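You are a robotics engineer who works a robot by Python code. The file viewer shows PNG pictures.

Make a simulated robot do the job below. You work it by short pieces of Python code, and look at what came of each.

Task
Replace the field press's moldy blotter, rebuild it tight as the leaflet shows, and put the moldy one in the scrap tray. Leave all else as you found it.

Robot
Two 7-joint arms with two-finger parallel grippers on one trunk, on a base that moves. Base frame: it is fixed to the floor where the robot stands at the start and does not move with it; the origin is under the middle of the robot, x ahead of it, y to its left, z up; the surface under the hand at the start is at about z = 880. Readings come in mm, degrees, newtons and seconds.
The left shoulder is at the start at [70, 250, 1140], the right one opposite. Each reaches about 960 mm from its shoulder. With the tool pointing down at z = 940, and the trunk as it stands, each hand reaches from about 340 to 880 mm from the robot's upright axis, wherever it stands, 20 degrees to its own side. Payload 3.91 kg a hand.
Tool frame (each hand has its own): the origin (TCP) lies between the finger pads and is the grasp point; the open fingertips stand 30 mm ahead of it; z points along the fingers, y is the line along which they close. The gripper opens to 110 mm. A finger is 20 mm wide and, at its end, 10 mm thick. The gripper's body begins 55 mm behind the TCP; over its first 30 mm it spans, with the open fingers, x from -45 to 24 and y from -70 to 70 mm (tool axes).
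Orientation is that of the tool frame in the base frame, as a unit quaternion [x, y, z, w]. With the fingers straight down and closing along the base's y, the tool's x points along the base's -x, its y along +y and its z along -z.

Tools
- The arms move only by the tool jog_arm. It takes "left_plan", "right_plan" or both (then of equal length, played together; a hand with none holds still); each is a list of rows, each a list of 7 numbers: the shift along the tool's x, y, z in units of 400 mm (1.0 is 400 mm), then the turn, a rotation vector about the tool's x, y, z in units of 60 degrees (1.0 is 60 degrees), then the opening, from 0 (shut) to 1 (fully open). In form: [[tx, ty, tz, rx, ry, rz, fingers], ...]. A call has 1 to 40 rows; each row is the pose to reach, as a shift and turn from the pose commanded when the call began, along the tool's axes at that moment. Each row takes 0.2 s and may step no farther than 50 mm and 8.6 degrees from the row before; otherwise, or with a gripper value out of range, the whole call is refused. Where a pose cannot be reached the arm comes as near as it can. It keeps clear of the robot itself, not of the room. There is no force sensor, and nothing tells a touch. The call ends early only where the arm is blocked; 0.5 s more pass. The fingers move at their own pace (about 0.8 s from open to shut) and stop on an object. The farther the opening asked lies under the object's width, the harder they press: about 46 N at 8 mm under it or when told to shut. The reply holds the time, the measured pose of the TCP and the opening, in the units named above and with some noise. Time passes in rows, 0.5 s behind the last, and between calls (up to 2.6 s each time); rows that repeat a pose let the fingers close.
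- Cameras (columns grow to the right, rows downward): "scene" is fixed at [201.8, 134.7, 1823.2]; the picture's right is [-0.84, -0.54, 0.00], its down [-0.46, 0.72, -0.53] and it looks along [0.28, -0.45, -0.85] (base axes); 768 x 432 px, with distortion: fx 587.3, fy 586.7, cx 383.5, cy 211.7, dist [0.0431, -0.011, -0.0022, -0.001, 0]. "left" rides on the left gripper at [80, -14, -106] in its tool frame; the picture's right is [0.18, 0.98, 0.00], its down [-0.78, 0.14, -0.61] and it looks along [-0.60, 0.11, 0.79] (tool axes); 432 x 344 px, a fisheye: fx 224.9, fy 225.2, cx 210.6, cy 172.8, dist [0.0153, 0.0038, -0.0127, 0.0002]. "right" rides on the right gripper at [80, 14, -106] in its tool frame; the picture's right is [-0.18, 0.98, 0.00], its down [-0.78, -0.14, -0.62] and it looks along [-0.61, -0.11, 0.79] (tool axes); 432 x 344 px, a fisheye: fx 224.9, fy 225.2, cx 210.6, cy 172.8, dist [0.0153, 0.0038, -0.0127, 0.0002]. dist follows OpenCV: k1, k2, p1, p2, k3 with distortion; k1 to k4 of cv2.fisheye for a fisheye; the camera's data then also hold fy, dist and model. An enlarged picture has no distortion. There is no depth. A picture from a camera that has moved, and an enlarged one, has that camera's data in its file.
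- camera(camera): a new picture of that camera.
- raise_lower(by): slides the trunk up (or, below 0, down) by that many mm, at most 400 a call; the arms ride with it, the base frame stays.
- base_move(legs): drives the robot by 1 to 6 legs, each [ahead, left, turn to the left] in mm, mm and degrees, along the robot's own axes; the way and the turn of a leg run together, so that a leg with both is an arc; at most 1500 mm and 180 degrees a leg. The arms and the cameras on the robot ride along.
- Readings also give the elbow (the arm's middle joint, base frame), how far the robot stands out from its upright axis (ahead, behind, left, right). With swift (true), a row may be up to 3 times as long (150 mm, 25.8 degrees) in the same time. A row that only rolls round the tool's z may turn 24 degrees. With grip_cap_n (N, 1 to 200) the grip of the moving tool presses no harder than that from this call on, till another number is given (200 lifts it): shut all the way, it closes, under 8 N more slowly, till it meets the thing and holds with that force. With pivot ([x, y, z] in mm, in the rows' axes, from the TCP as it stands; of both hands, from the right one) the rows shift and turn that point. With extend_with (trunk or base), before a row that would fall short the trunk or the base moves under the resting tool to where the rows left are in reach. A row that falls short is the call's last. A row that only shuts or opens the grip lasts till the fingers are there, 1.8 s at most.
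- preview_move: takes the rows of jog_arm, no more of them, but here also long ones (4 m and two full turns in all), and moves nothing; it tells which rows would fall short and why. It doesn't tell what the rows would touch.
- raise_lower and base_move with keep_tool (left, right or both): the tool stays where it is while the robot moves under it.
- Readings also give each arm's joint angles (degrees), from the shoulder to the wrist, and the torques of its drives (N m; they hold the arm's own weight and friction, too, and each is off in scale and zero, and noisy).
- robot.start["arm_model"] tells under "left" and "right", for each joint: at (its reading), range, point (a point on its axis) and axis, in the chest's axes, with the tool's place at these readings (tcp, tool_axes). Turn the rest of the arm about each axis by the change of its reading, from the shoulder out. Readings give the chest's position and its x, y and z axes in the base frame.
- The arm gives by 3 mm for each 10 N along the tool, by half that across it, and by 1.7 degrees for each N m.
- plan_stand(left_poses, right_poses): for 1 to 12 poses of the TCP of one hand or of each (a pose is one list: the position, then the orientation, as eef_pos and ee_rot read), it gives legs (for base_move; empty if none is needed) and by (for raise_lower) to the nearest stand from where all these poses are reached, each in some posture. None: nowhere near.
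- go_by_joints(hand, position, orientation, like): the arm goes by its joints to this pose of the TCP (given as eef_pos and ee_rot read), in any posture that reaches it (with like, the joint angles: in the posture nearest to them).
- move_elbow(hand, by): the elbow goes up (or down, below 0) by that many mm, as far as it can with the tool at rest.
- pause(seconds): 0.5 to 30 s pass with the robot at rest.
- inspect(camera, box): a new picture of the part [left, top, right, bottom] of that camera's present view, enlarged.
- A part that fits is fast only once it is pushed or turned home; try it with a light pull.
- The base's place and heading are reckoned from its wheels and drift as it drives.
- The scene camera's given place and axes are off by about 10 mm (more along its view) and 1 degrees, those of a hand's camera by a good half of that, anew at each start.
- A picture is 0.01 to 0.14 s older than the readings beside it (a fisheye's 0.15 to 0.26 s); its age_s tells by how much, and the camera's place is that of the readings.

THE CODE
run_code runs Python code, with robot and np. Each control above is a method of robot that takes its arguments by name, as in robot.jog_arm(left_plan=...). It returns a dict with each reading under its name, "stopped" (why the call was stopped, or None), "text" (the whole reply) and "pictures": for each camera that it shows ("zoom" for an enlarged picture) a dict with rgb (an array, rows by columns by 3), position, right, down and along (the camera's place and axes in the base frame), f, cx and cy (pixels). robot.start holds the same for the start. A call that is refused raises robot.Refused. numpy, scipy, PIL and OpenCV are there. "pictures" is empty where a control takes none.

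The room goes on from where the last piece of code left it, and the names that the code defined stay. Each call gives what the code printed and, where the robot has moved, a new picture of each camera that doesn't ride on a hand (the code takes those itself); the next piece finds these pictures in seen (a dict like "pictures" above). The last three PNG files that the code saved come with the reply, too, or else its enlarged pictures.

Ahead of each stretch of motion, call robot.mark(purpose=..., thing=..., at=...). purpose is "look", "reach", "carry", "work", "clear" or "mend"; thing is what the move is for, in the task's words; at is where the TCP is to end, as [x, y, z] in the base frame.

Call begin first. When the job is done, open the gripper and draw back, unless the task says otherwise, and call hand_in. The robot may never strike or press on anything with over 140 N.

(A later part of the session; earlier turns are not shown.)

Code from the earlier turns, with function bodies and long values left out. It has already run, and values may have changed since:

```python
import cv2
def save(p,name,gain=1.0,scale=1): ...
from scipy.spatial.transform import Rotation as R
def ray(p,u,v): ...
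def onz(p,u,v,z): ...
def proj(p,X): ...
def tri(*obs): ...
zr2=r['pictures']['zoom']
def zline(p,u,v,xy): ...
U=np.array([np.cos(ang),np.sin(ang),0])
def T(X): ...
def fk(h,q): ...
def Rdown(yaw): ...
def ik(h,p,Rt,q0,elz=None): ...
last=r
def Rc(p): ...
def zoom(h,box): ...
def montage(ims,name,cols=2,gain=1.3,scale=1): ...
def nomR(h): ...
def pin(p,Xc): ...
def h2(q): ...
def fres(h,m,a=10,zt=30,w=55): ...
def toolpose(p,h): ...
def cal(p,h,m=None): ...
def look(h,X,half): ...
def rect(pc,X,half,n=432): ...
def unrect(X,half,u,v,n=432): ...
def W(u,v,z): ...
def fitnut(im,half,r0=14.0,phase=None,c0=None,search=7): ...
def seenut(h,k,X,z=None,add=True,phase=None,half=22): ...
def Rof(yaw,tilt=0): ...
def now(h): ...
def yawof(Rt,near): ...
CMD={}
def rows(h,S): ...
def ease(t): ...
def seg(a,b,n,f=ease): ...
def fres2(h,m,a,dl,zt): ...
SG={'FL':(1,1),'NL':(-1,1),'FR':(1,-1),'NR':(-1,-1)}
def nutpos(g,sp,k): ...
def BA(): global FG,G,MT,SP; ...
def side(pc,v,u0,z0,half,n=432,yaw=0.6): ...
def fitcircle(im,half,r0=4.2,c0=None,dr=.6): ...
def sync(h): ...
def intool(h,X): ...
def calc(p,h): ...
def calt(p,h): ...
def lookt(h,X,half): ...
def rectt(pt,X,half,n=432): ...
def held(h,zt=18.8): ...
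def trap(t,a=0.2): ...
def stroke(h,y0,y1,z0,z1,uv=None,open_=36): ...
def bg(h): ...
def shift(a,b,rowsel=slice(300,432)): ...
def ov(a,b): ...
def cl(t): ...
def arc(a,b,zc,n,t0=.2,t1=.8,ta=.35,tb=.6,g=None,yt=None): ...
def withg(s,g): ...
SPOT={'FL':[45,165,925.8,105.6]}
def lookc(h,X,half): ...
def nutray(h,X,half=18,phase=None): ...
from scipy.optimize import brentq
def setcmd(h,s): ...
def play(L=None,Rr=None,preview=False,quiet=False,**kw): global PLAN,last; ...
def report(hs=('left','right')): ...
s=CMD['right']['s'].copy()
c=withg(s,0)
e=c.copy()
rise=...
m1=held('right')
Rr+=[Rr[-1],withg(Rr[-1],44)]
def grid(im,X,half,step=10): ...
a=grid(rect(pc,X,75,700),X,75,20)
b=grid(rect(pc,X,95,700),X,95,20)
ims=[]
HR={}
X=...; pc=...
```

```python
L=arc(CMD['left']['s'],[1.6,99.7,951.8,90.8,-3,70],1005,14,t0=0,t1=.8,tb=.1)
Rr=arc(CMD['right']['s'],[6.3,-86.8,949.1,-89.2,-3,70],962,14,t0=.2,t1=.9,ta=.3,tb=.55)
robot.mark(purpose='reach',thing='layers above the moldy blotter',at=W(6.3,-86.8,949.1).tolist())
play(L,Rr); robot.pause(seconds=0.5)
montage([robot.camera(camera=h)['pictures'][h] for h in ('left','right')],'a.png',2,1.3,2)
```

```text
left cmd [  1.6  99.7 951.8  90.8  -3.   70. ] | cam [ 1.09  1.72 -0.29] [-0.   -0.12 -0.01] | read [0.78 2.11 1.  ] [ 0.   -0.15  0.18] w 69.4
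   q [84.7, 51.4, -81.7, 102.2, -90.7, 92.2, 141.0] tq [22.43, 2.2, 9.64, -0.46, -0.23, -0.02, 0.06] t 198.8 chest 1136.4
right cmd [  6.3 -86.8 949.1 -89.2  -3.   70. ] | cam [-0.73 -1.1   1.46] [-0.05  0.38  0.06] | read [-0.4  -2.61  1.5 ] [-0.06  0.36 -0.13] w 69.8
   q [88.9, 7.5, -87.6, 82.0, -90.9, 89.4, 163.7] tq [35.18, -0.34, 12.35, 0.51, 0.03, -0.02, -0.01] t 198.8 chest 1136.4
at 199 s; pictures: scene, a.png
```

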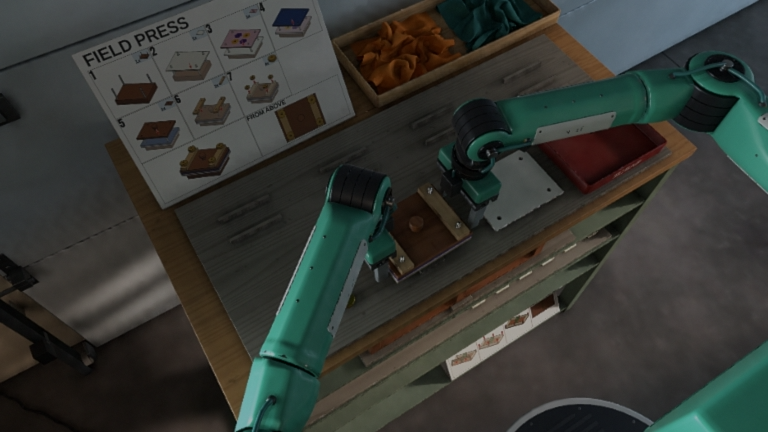

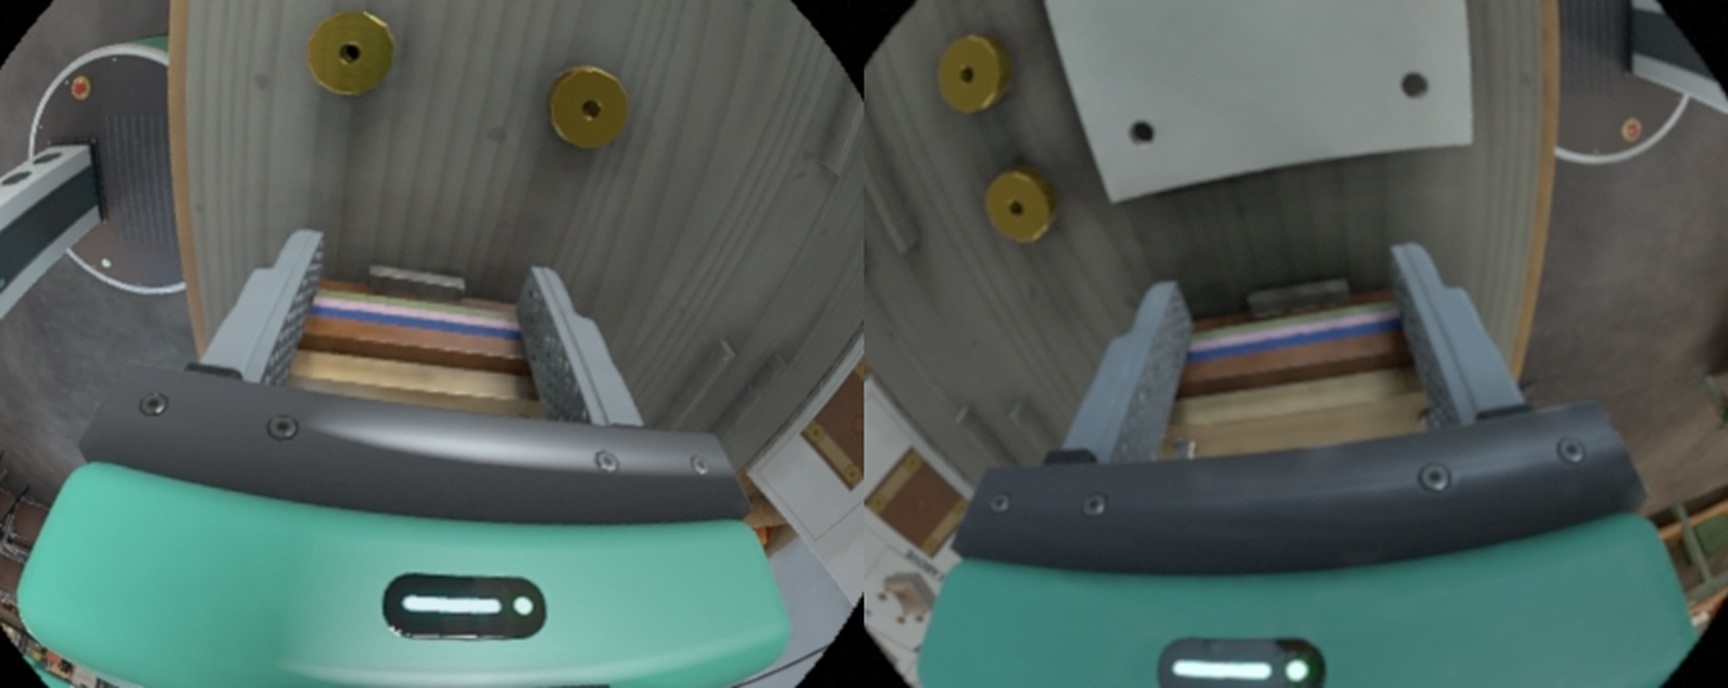

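```python
play([withg(CMD['left']['s'],44)],[withg(CMD['right']['s'],44)]); robot.pause(seconds=0.5)
def sidev(pc,v,u0,z0,hu,hz,res=0.05,yaw=0.0,flip=1):
    """view on the vertical plane through (u0,v); right = flip*U"""
    d=R.from_rotvec([0,0,np.radians(yaw)]).apply(U)*flip
    gu=np.arange(-hu,hu+1e-6,res); gz=np.arange(-hz,hz+1e-6,res)
    Gd=W(u0,v,z0)[None,None]+gz[:,None,None]*np.array([0,0,-1.])+gu[None,:,None]*d
    uv=proj(pc,Gd.reshape(-1,3)).reshape(len(gz),len(gu),2).astype(np.float32)
    return cv2.remap(np.ascontiguousarray(pc['rgb']),uv[...,0],uv[...,1],cv2.INTER_CUBIC)
ims=[];SV={}
for h,v,u0,z0 in (('left',82.1,2,926),('right',-69.2,6,923.3)):
    for sg in (-1,1):
        pc=lookc(h,W(u0+sg*54,v,z0),20); SV[h,sg]=pc
        im=sidev(pc,v,u0+sg*54,z0,12,14,0.06); cv2.drawMarker(im,(200,233),(255,0,0),cv2.MARKER_CROSS,14,1); ims.append(im)
montage(ims,'a.png',4)
montage([robot.camera(camera=h)['pictures'][h] for h in ('left','right')],'b.png',2,1.3,2)
```

```text
left cmd [  1.6  99.7 951.8  90.8  -3.   44. ] | cam [2.11 1.73 0.02] [ 0.04 -0.2  -0.06] | read [ 1.36  2.27 -0.5 ] [ 0.   -0.15  0.28] w 43.7
   q [84.7, 51.4, -81.7, 102.1, -90.6, 92.2, 140.9] tq [21.45, 1.41, 9.4, -0.1, -0.28, 0.05, 0.16] t 200.0 chest 1136.4
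right cmd [  6.3 -86.8 949.1 -89.2  -3.   44. ] | cam [-1.07 -1.7   0.68] [ 0.26 -0.06  0.15] | read [-0.85 -2.82  1.6 ] [ 0.34 -0.06 -0.14] w 44.7
   q [88.9, 7.8, -87.5, 82.5, -91.1, 89.1, 163.9] tq [34.45, -0.37, 12.19, 0.72, 0.0, -0.06, 0.0] t 200.0 chest 1136.4
at 201 s; pictures: scene, a.png, b.png
```

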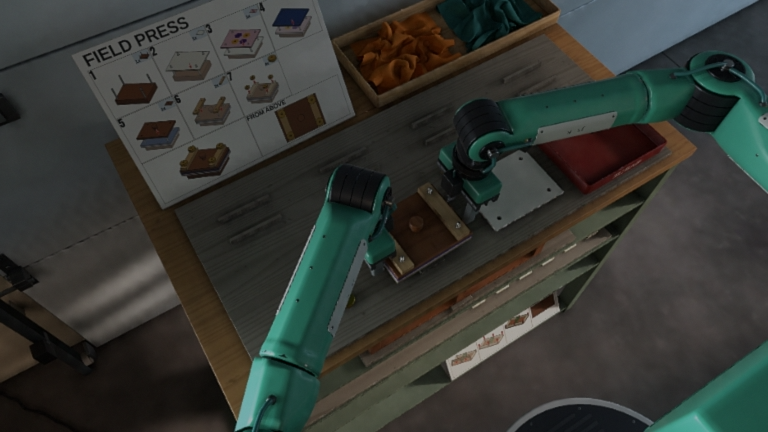

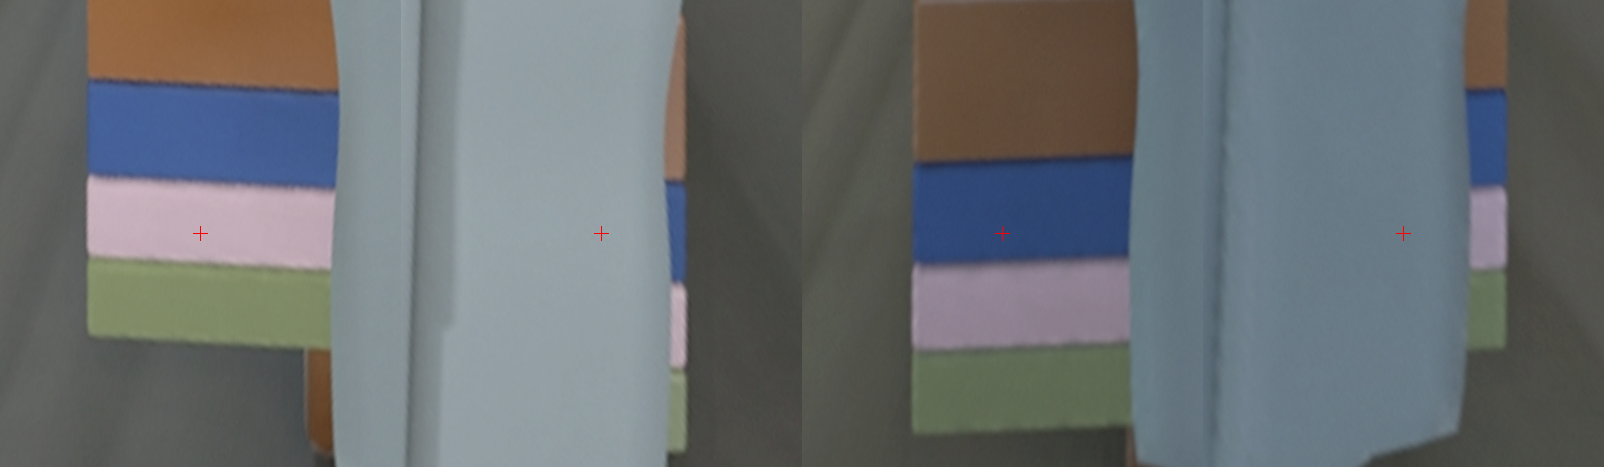

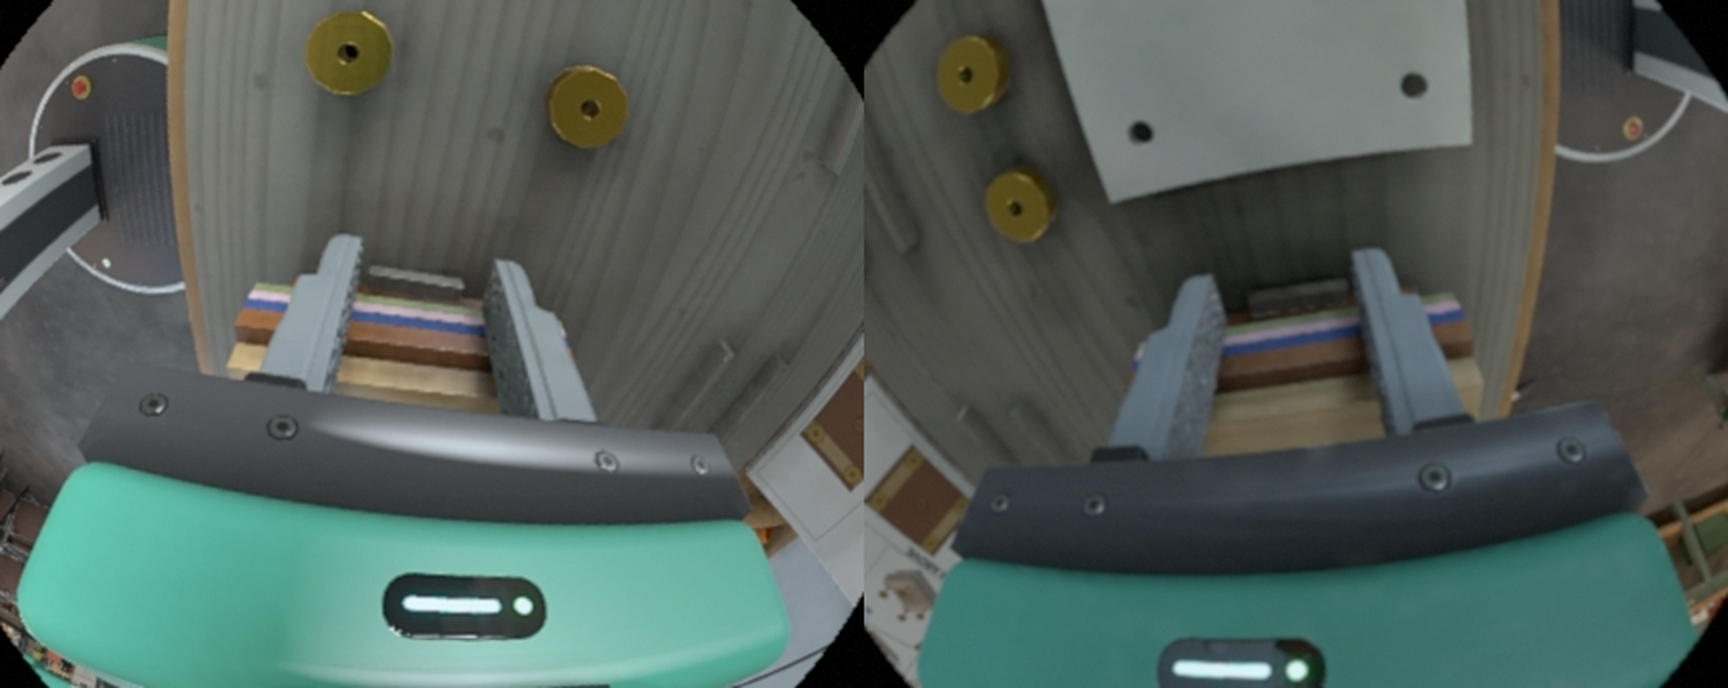

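```python
def unside(v,u0,z0,hu,hz,res,x,y): return W(u0-hu+x*res,v,z0+hz-y*res)
def edgepose(pcs,pts,width=120.25):
    o=pcs[0]['position']; P=lambda X,z:o+(X-o)*(z-o[2])/(X[2]-o[2])
    z=brentq(lambda z:np.linalg.norm(P(pts[0],z)-P(pts[1],z))-width,850,1040)
    a,b=T(P(pts[0],z)),T(P(pts[1],z)); m=(a+b)/2
    return m,np.degrees(np.arctan2(b[1]-a[1],b[0]-a[0]))
for h,v,u0,z0,pp in (('left',82.1,2,926,[((87.5,256),(686.5-401,369)),((87.5,175),(686.5-401,283))]),('right',-69.2,6,923.3,[((912-802,350),(1506.5-1203,267)),((912-802,265),(1506.5-1203,185))])):
    for a,b in pp:
        print(h,edgepose([SV[h,-1]],[unside(v,u0-54,z0,12,14,.06,*a),unside(v,u0+54,z0,12,14,.06,*b)]))
    print('tip inner edge',T(W(*CMD[h]['s'][:3])+CMD[h]['R']@np.array([-10,0,29.9])))
```

```text
left (array([ -0.22,  81.25, 920.17]), np.float64(2.371841841884476))
left (array([ -0.21,  81.26, 925.23]), np.float64(2.3558145206505055))
tip inner edge [  1.76  88.15 922.46]
right (array([  7.6 , -69.17, 918.81]), np.float64(1.8691336155580476))
right (array([  7.6 , -69.18, 923.82]), np.float64(1.8767028402736579))
tip inner edge [  6.14 -75.25 919.76]
at 201 s; pictures: none, as the robot has not moved
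```

```python
def handat(h,E,sq,tipz=1.6,g=40,tilt=-3):
    """E = edge centre u,v, sheet bottom z, yaw (in that hand's frame); sq = how far the aim lies inside the edge"""
    sg=1 if h=='left' else -1; y=np.radians(E[3]); n=sg*np.array([-np.sin(y),np.cos(y)])
    th=np.radians(tilt); dx=10*np.cos(th)-29.9*np.sin(th); dz=10*np.sin(th)+29.9*np.cos(th)
    return np.r_[np.array(E[:2])+n*(dx-sq),E[2]+tipz+dz,E[3]+90*sg,tilt,g]
EP={'left':np.array([-0.2,81.25,920.2,2.3]),'right':np.array([7.6,-69.2,918.8,1.9])}
robot.mark(purpose='reach',thing='layers above the moldy blotter',at=W(*handat('right',EP['right'],4.5)[:3]).tolist())
play(seg(CMD['left']['s'],handat('left',EP['left'],1.2),4),seg(CMD['right']['s'],handat('right',EP['right'],1.2),4)); robot.pause(seconds=.5)
def tipview(h,res=0.06):
    """the vertical plane through the finger tips' inner edges, in the tool's own frame; red = tip line"""
    th=np.radians(CMD[h]['s'][4]); dn=np.array([-np.sin(th),0,np.cos(th)]); ims=[]
    w=CMD[h]['s'][5]/2
    for y0,hy in ((-57,6),(-w+3,8),(w-3,8),(57,6)):
        X=np.array([-10,y0,29.9]); pt=lookt(h,X-2*dn,16)
        gy=np.arange(-hy,hy,res); gz=np.arange(-14,10,res)
        Gd=X[None,None]+gz[:,None,None]*dn+gy[None,:,None]*np.array([0,1.,0])
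        uv=proj(pt,Gd.reshape(-1,3)).reshape(len(gz),len(gy),2).astype(np.float32)
        im=cv2.remap(np.ascontiguousarray(pt['rgb']),uv[...,0],uv[...,1],cv2.INTER_CUBIC)
        im[int(round(14/res)),::3]=(255,0,0); im[:,-1]=255
        if abs(y0)>50: im[::3,int(round((np.sign(y0)*60.1-y0+hy)/res))]=(255,0,0)
        ims.append(im)
    return np.concatenate(ims,1)
montage([tipview('left'),tipview('right')],'a.png',1,1.3,1.3)
```

```text
left cmd [ -0.62  91.59 951.14  92.3   -3.    40.  ] | cam [ 1.34  3.81 -1.16] [0.07 0.1  0.3 ] | read [ 1.18  2.67 -0.44] [-0.08  0.04  0.29] w 41.0
   q [84.6, 50.8, -81.8, 102.6, -91.0, 92.3, 143.3] tq [22.63, -0.96, 9.51, 0.21, 0.24, -0.62, 0.15] t 201.6 chest 1136.4
right cmd [  7.94 -79.55 949.74 -88.1   -3.    40.  ] | cam [-0.15 -2.    1.69] [0.09 0.29 0.19] | read [-0.59 -3.7   2.56] [-0.03  0.36  0.04] w 40.4
   q [89.0, 6.5, -87.5, 80.7, -90.8, 89.5, 162.5] tq [36.05, -2.61, 12.93, 1.04, 0.24, -0.67, -0.04] t 201.6 chest 1136.4
at 202 s; pictures: scene, a.png
```

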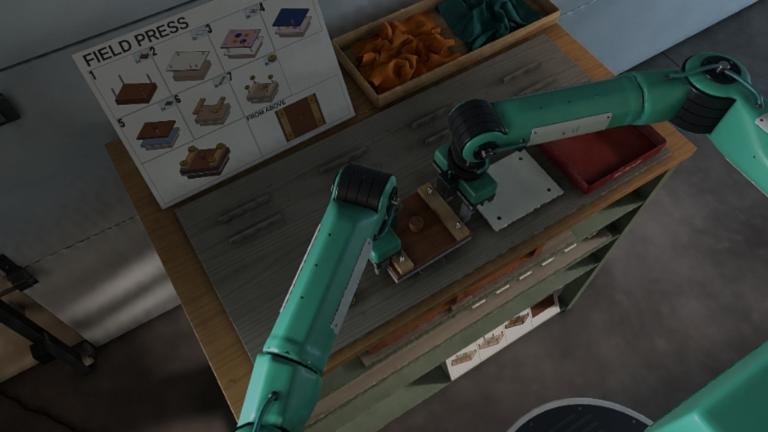

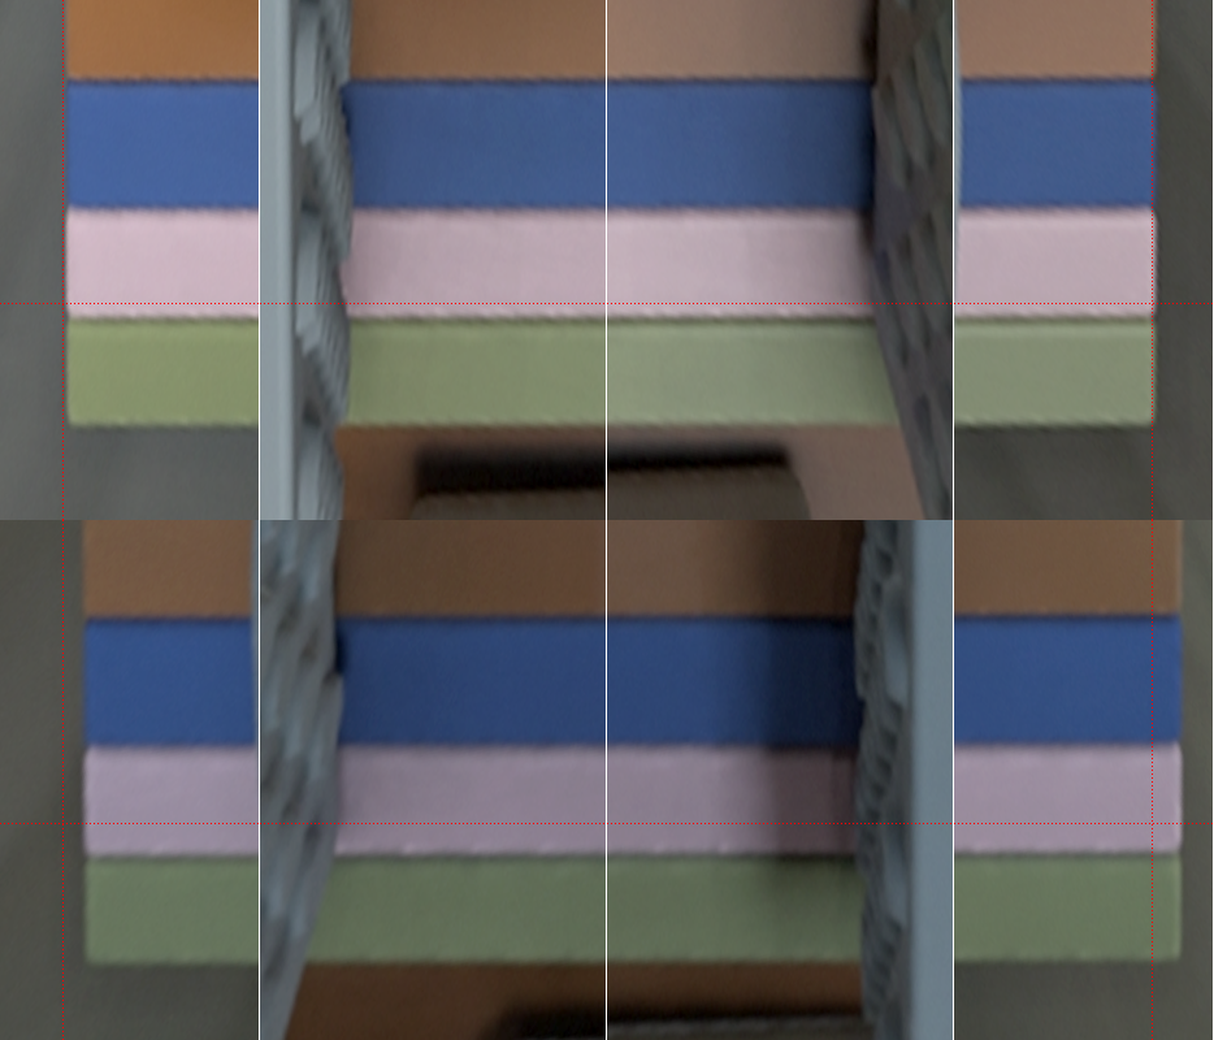

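```python
def both(E,sq,dz=0,**k): return [handat(h,E[h]+np.array([0,0,dz,0]),sq,**k) for h in ('left','right')]
a,b=both(EP,4.5); a2,b2=both(EP,4.5,8)
robot.mark(purpose='carry',thing='layers above the moldy blotter',at=W(*b2[:3]).tolist())
play(seg(CMD['left']['s'],a,3)+[a]+seg(a,a2,4),seg(CMD['right']['s'],b,3)+[b]+seg(b,b2,4)); robot.pause(seconds=.5)
montage([tipview('left'),tipview('right')],'a.png',1,1.3,1.0)
montage([lookt(h,[-12,0,35],62) for h in ('left','right')],'b.png',2,1.3,1.8)
```

```text
left cmd [ -0.48  88.3  959.14  92.3   -3.    40.  ] | cam [ 0.14  6.04 -2.89] [-0.02  0.87  0.15] | read [ 1.08  5.65 -2.14] [0.01 0.94 0.35] w 40.5
   q [85.2, 50.5, -81.6, 102.8, -90.9, 93.4, 143.9] tq [23.31, -5.48, 11.35, 2.27, 1.53, -2.26, 0.3] t 203.9 chest 1136.4
right cmd [  7.83 -76.25 957.74 -88.1   -3.    40.  ] | cam [-0.82 -6.48  0.77] [0.09 1.05 0.3 ] | read [-0.62 -7.17  2.26] [-0.03  1.19  0.2 ] w 40.3
   q [89.7, 6.2, -87.4, 80.6, -90.4, 90.6, 162.7] tq [36.08, -5.96, 15.92, 2.09, 0.9, -2.08, 0.02] t 203.9 chest 1136.4
at 204 s; pictures: scene, a.png, b.png
```

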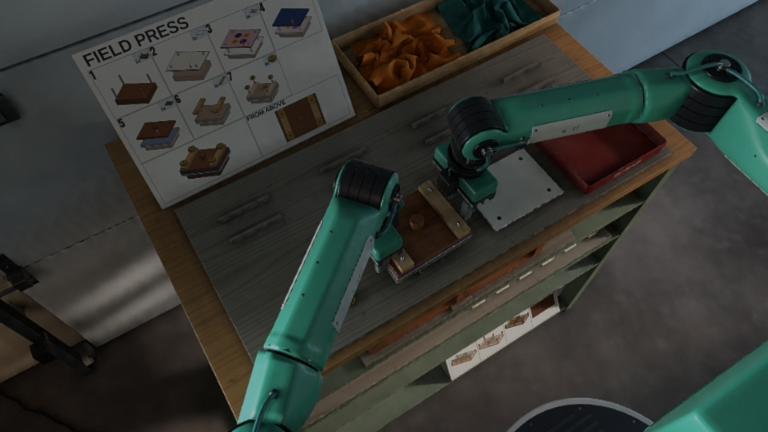

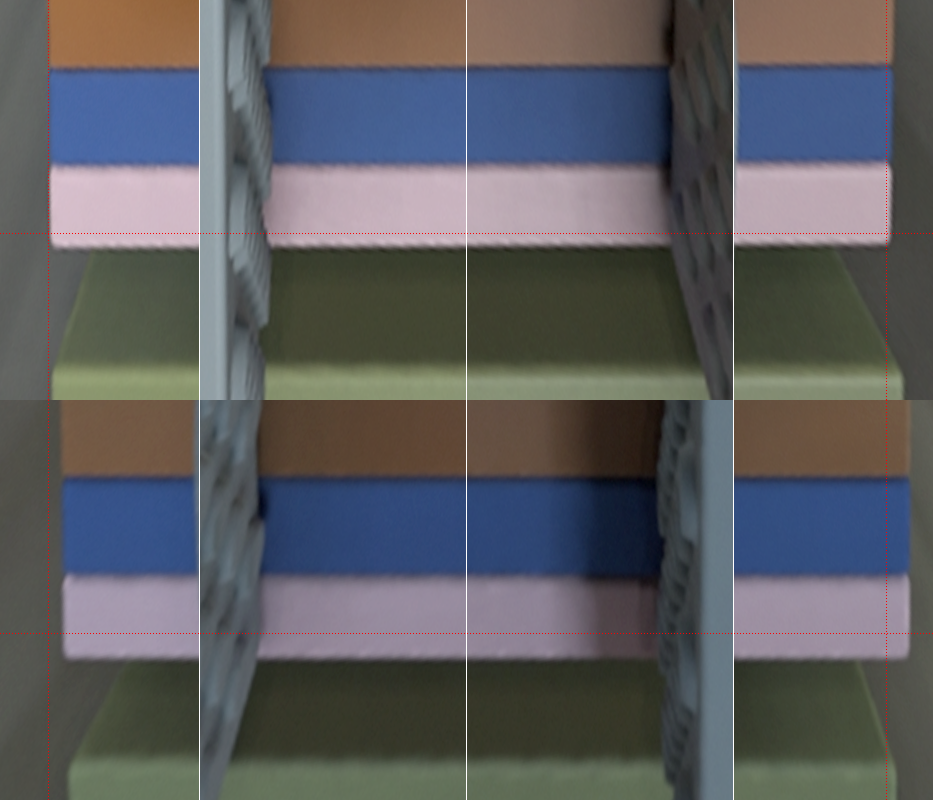

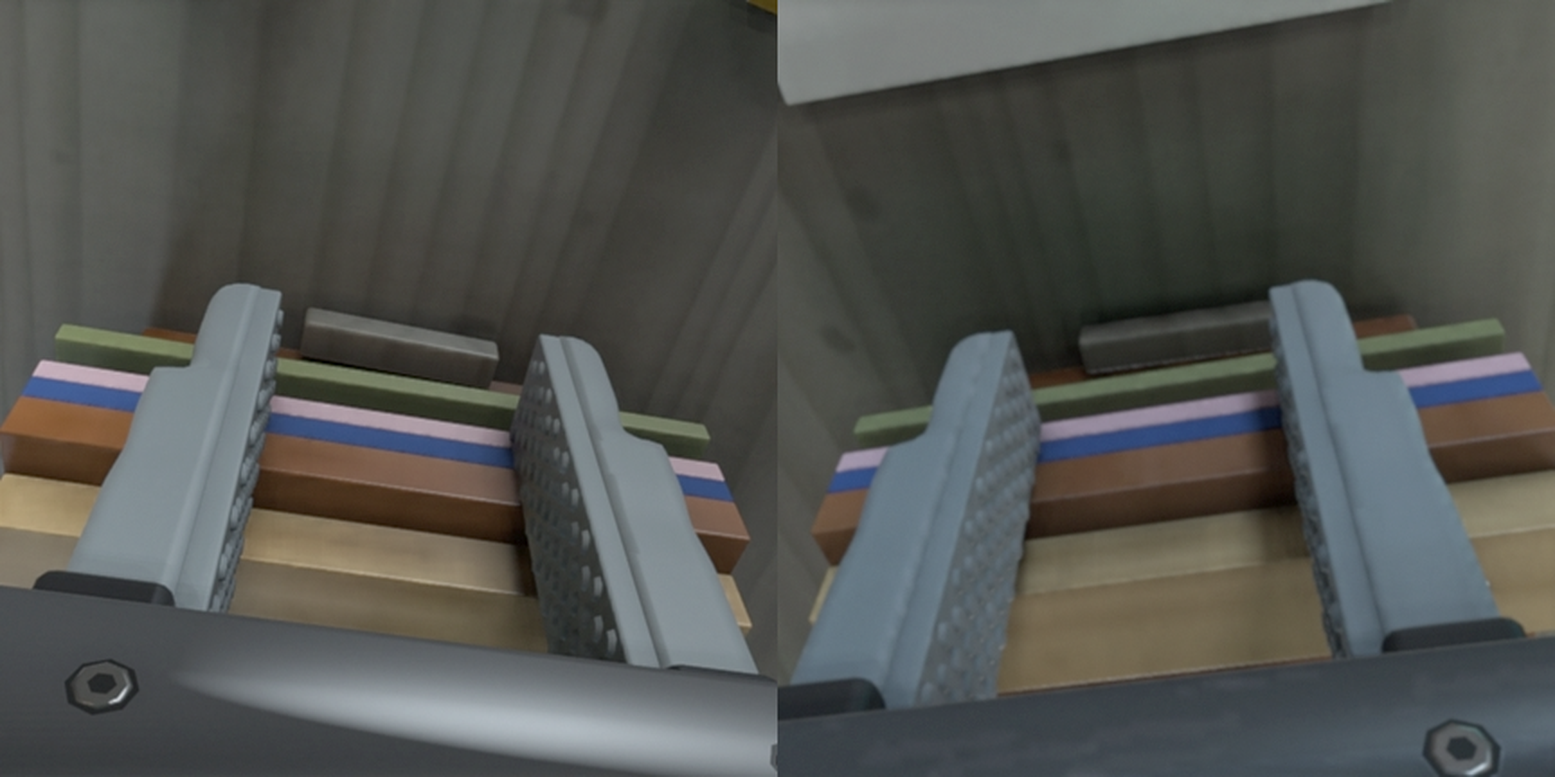

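```python
a,b=both(EP,6,56)
robot.mark(purpose='carry',thing='layers above the moldy blotter',at=W(*b[:3]).tolist())
La=seg(CMD['left']['s'],a,10); Ra=seg(CMD['right']['s'],b,10)
for i in range(10):
    f=cl((i+1)/3); La[i][:2]=CMD['left']['s'][:2]*(1-f)+a[:2]*f; Ra[i][:2]=CMD['right']['s'][:2]*(1-f)+b[:2]*f
play(La,Ra); robot.pause(seconds=.5)
montage([tipview('left'),tipview('right')],'a.png',1,1.3,1.0)
REF={h:lookt(h,[-12,0,60],85) for h in ('left','right')}
montage([REF[h] for h in ('left','right')],'b.png',2,1.3,1.8)
```

```text
left cmd [  -0.42   86.8  1007.14   92.3    -3.     40.  ] | cam [ 1.11  7.74 -2.23] [ 0.07  1.09 -0.08] | read [ 0.15  6.42 -0.94] [-0.03  1.19  0.13] w 40.5
   q [90.2, 50.0, -80.8, 102.1, -87.0, 97.5, 144.5] tq [23.29, -8.93, 11.4, 2.51, 2.2, -3.18, 0.16] t 206.6 chest 1134.2
right cmd [   7.78  -74.75 1005.74  -88.1    -3.     40.  ] | cam [ 0.26 -5.49  1.41] [-0.05  1.28  0.03] | read [ 0.75 -7.95  0.66] [ 0.09  1.41 -0.21] w 40.4
   q [93.4, 5.7, -84.9, 79.4, -87.4, 94.2, 162.2] tq [35.78, -7.56, 16.94, 1.69, 1.05, -2.96, 0.22] t 206.6 chest 1134.2
at 207 s; pictures: scene, a.png, b.png
```

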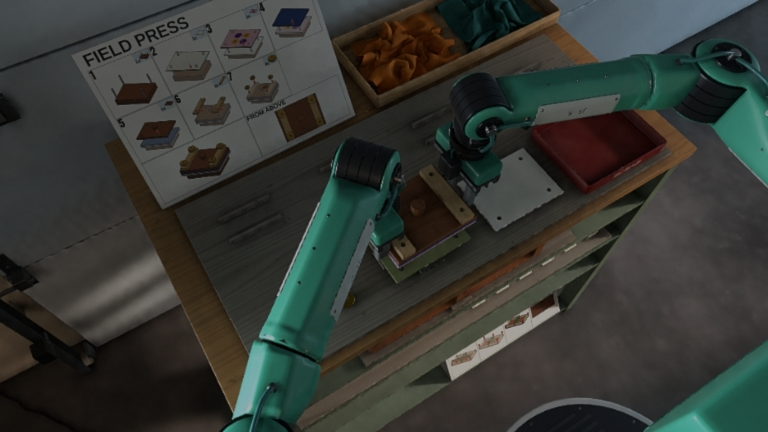

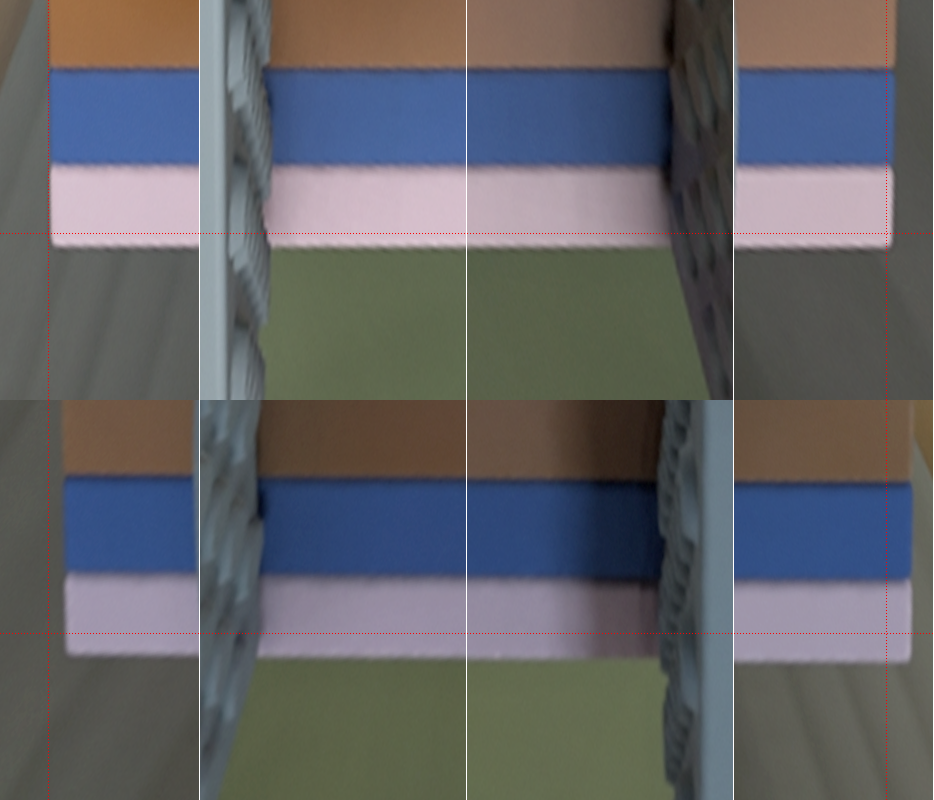

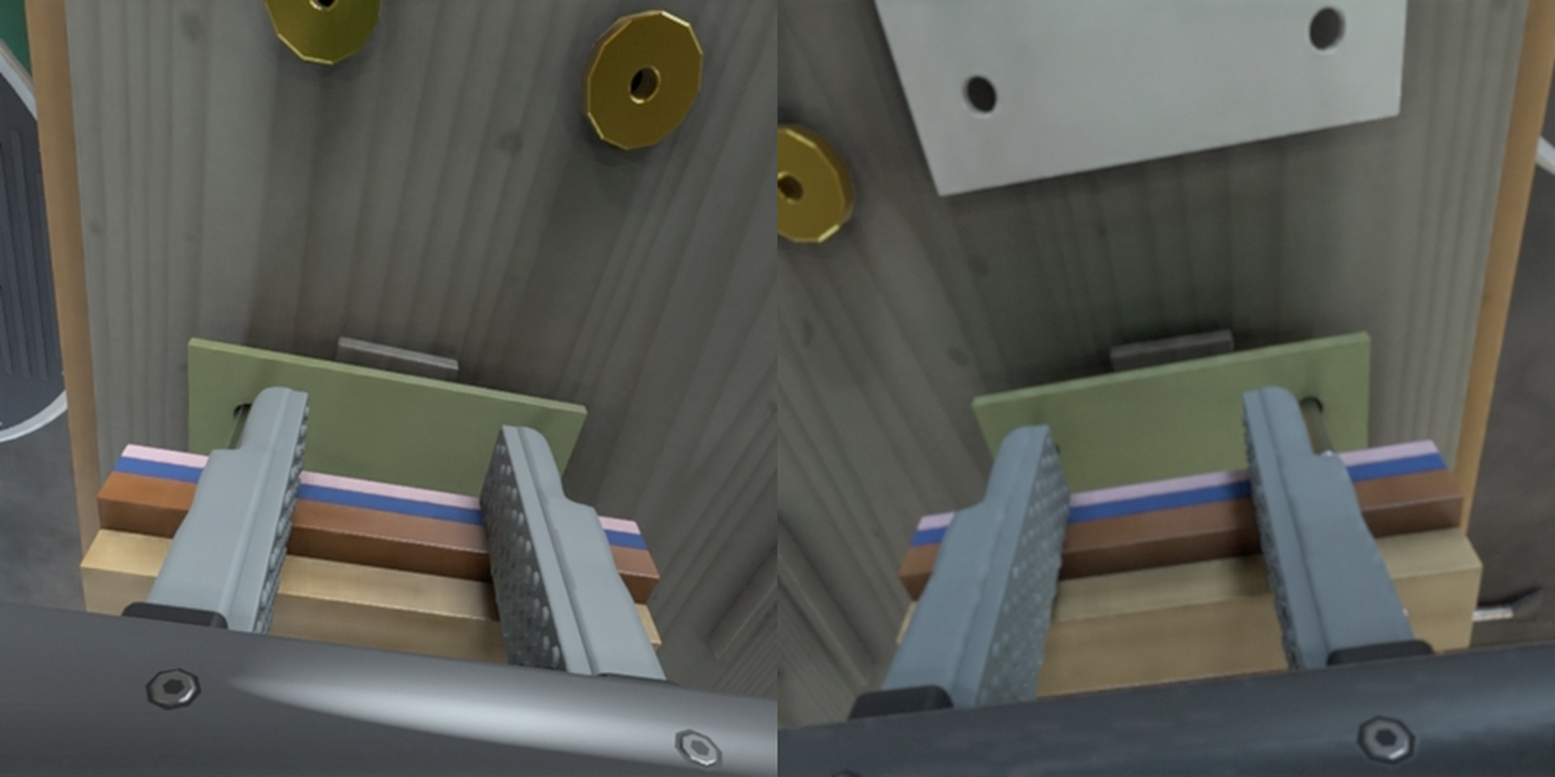

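```python
def pairarc(E0,E1,zc,n,sq,**k):
    """both hands carry a sheet: E0,E1 per-hand edge poses; zc = rise over E0"""
    hk={q:k.pop(q) for q in ('tipz','g','tilt') if q in k}; out=[]
    for h in ('left','right'):
        a=handat(h,E0[h],sq,**hk); b=handat(h,E1[h],sq,**hk); out.append(arc(a,b,a[2]+zc,n,**k))
    return out
def shifted(E,du=0,dv=0,dz=0,dyaw=0):
    out={}
    for h,sg in (('left',1),('right',-1)):
        e=E[h].copy(); y0=np.radians(e[3]); y1=np.radians(e[3]+dyaw)
        e[:2]+=np.array([du,dv])+sg*78.1*(np.array([-np.sin(y1),np.cos(y1)])-np.array([-np.sin(y0),np.cos(y0)])); e[2]+=dz; e[3]+=dyaw; out[h]=e
    return out
EH=shifted(EP,dz=56); ER=shifted(EP,196,-190,-17.3)
La,Ra=pairarc(EH,ER,8,26,6,t0=0.03,t1=.76,ta=.2,tb=.5)
robot.mark(purpose='carry',thing='layers above the moldy blotter',at=W(*Ra[-1][:3]).tolist())
play(La,Ra); robot.pause(seconds=.5)
TV0=[tipview('left'),tipview('right')]; montage(TV0,'a.png',1,1.3,1.0)
montage([lookt(h,[-12,0,35],75) for h in ('left','right')],'b.png',2,1.3,1.8)
```

```text
left cmd [ 195.58 -103.2   933.84   92.3    -3.     40.  ] | cam [ 2.98  4.75 -0.86] [-0.06  1.    0.01] | read [ 2.25  5.97 -0.54] [-0.05  1.03  0.19] w 40.9
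   q [87.6, 7.4, -85.1, 44.2, -93.6, 90.0, 128.6] tq [29.8, -8.64, 8.85, 4.24, 2.27, -1.65, 0.25] t 212.7 chest 1135.0
right cmd [ 203.78 -264.75  932.44  -88.1    -3.     40.  ] | cam [-0.   -9.45  1.14] [0.14 1.08 0.3 ] | read [ 1.47 -9.91  2.46] [0.1 1.  0.2] w 40.4
   q [88.5, 10.6, -87.3, 44.7, -91.4, 89.2, 122.4] tq [40.87, -8.76, 12.01, 4.4, 2.31, -1.07, 0.11] t 212.7 chest 1135.0
at 213 s; pictures: scene, a.png, b.png
```

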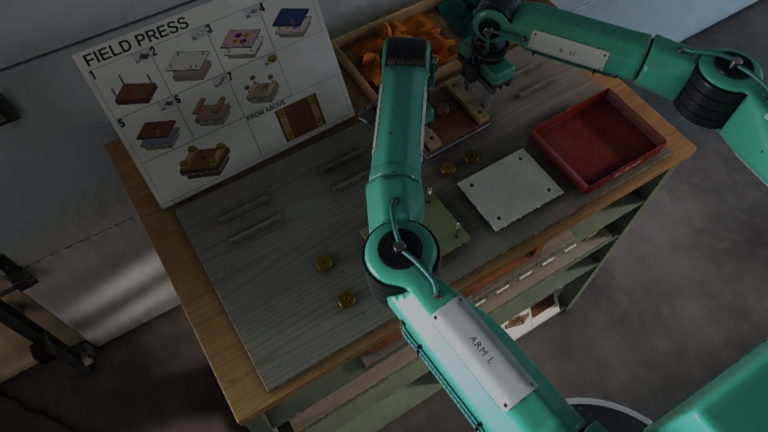

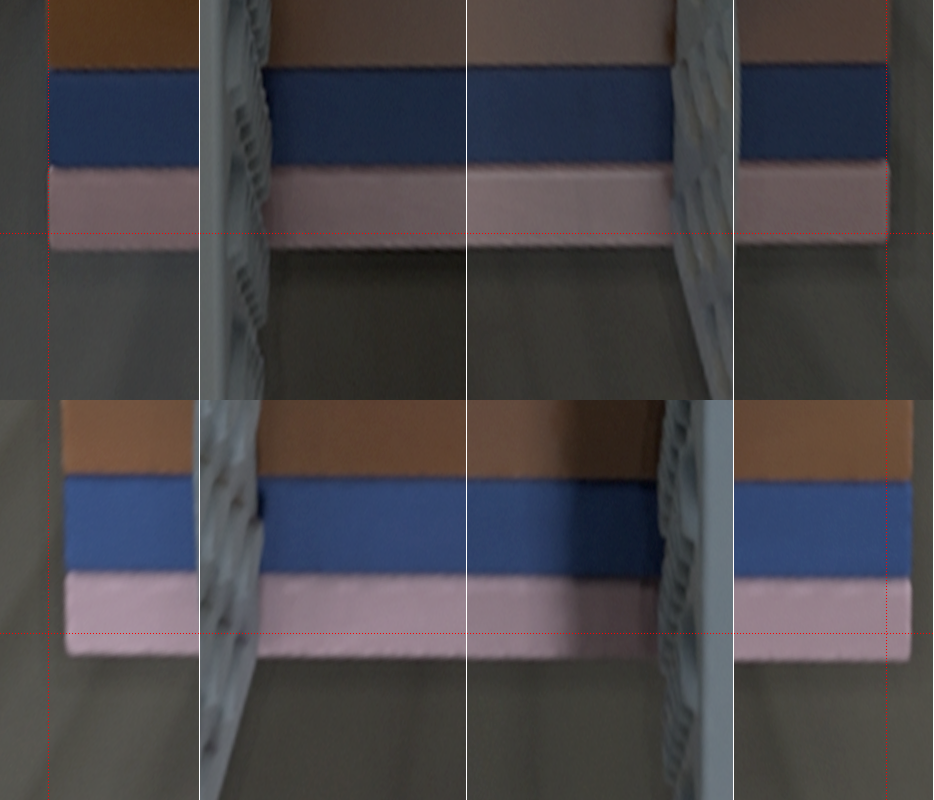

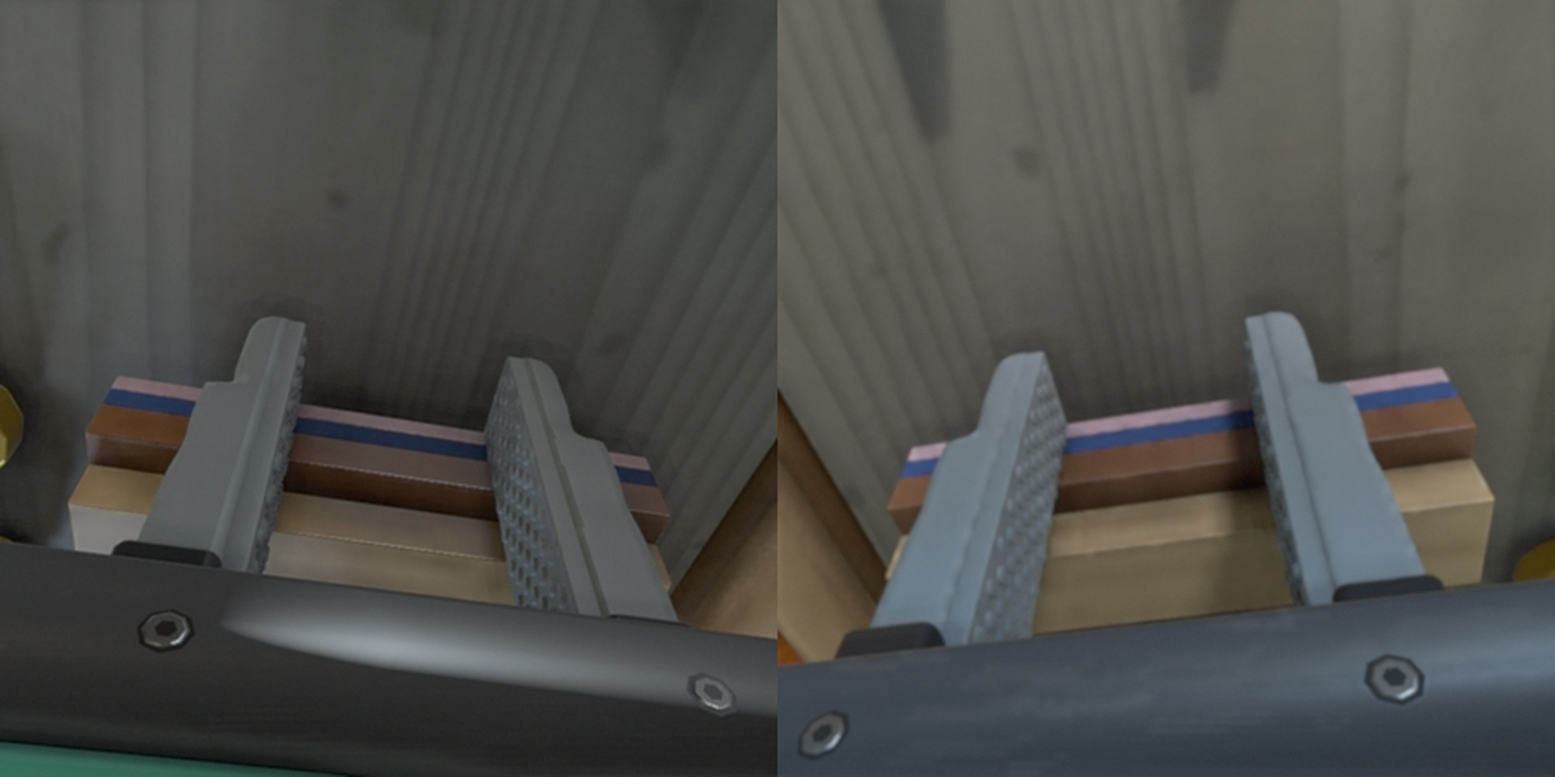

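```python
zt=robot.inspect(camera='scene',box=[525,80,675,200])['pictures']['zoom']; save(zt,'a.png',1.7,2)
pr2=calc(robot.camera(camera='right')['pictures']['right'],'right'); save(pr2,'b.png',1.3,2)
ims=[]
for zz in (915,):
    X=W(-5,-418,zz); ims+=[grid(rect(cal(zr2,'right'),X,120,800),X,120,20)]
montage(ims,'c.png',1,1.6)
```

```text
at 213 s; pictures: a.png, b.png, c.png
```

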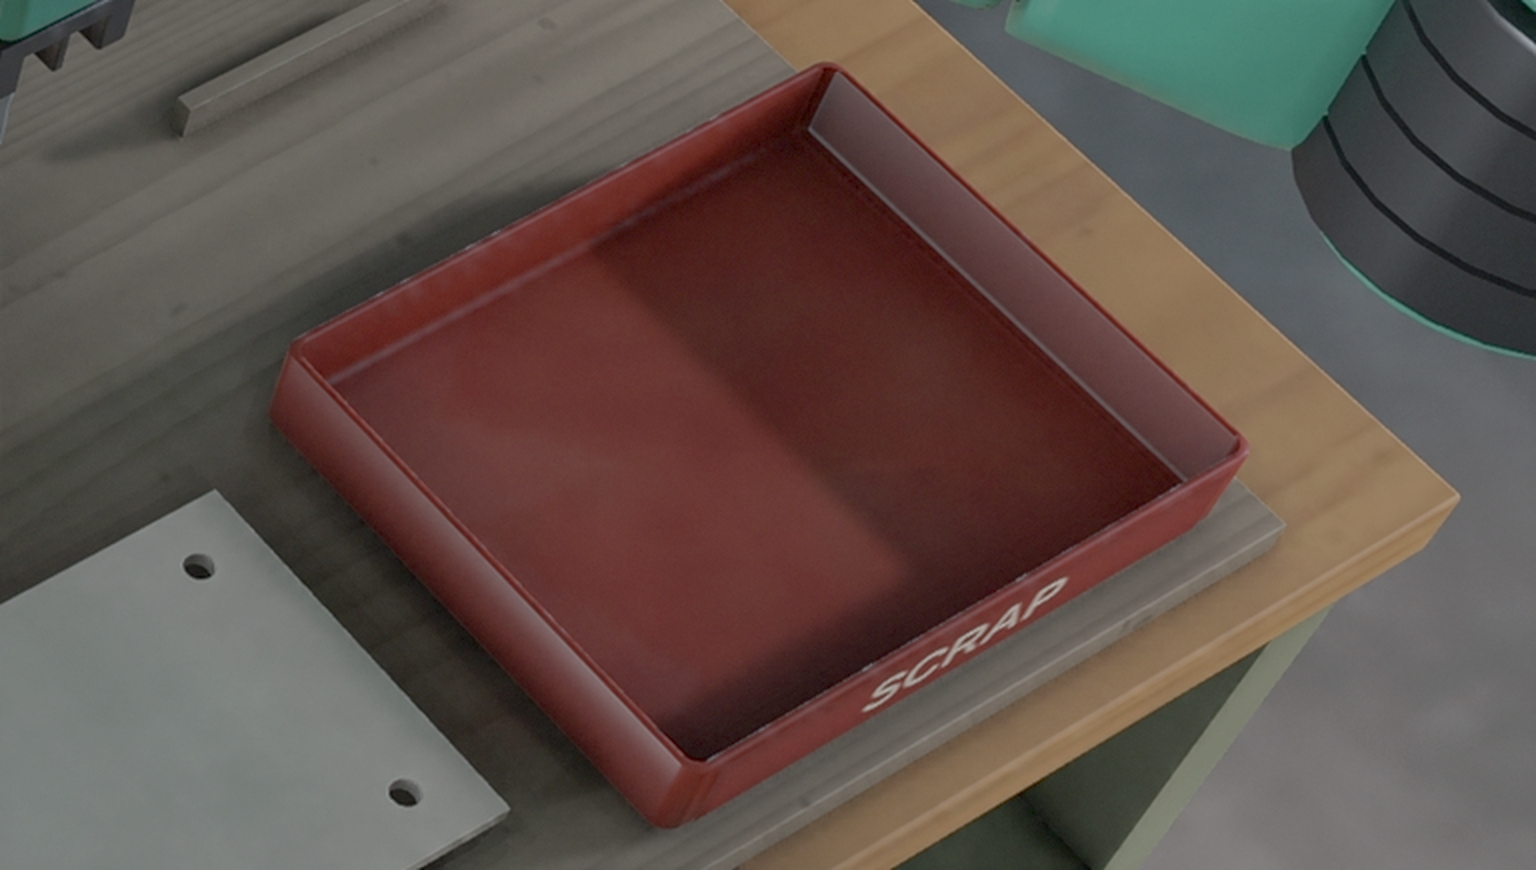

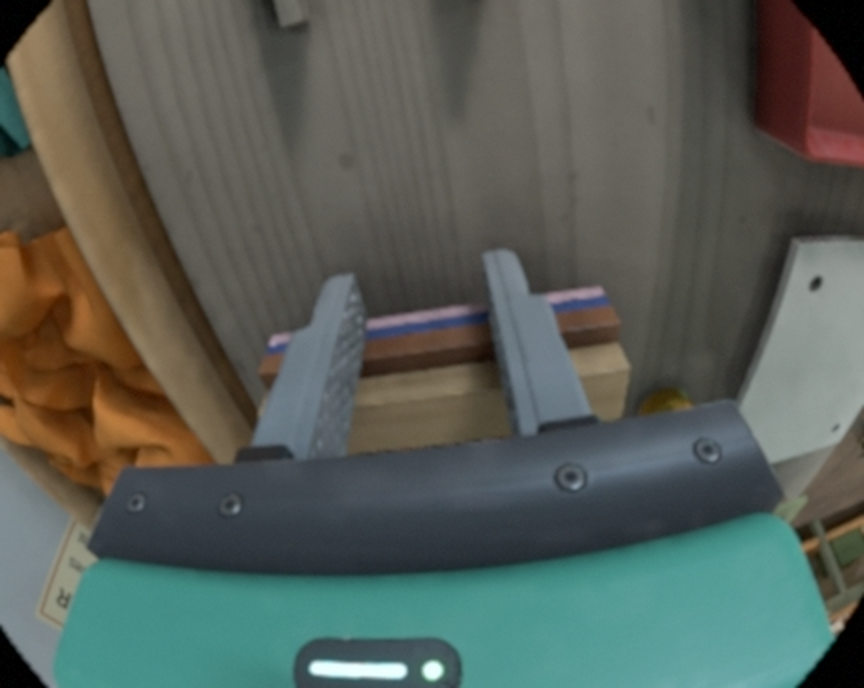

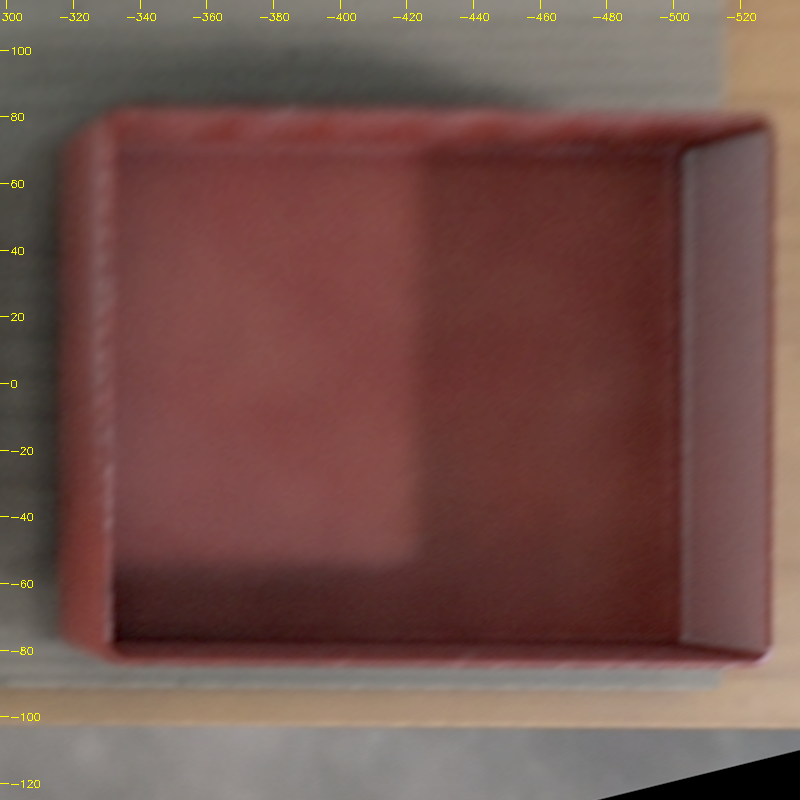

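```python
a,b=both(shifted(ER,dz=-0.7),6); a1,b1=both(shifted(ER,dz=-0.7),-6)
robot.mark(purpose='clear',thing='layers above the moldy blotter',at=W(*b1[:3]).tolist())
play([a]+seg(a,a1,5),[b]+seg(b,b1,5),quiet=True); robot.pause(seconds=.5); report()
def corners(h,E,zoff=0):
    """side views of both corners of a sheet's edge"""
    ims=[];info=[]
    for sg in (-1,1):
        y=np.radians(E[3]); c=np.array(E[:2])+sg*57*np.array([np.cos(y),np.sin(y)])
        pc=lookc(h,W(c[0],c[1],E[2]+4),19); im=sidev(pc,c[1],c[0],E[2]+4,9,12,0.06,yaw=E[3])
        im[int(round(16/.06)),::4]=(255,0,0); im[::4,int(round((9+sg*3.125)/.06))]=(255,0,0); ims.append(im); info.append((pc,c,E))
    return ims,info
def cornerpose(info,pp):
    pts=[]
    for (pc,c,E),(x,y) in zip(info,pp):
        d=R.from_rotvec([0,0,np.radians(E[3])]).apply(U); pts.append(W(c[0],c[1],E[2]+4+12-y*.06)+(x*.06-9)*d)
    m,yw=edgepose([info[0][0]],pts); return np.r_[m,yw]
iL,infL=corners('left',ER['left']); iR,infR=corners('right',ER['right']); montage(iL+iR,'a.png',4,1.5)
```

```text
left cmd [195.1  -91.21 933.14  92.3   -3.    40.  ] | cam [ 0.84  0.32 -1.92] [-0.06  0.09  0.23] | read [1.63 1.4  0.56] [-0.08  0.04  0.29] w 40.8
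   q [87.3, 9.0, -84.7, 46.0, -93.2, 89.5, 128.6] tq [30.83, 0.54, 6.62, 0.03, -0.24, 0.06, 0.1] t 215.5 chest 1134.9
right cmd [ 204.18 -276.74  931.74  -88.1    -3.     40.  ] | cam [-0.88 -2.58  1.22] [-0.    0.05  0.09] | read [-0.63 -1.89  3.16] [-0.    0.11  0.14] w 40.4
   q [88.3, 11.7, -86.9, 45.7, -90.8, 88.9, 122.2] tq [41.06, -0.8, 8.73, 0.63, 0.03, 0.02, -0.03] t 215.5 chest 1134.9
at 216 s; pictures: scene, a.png
```

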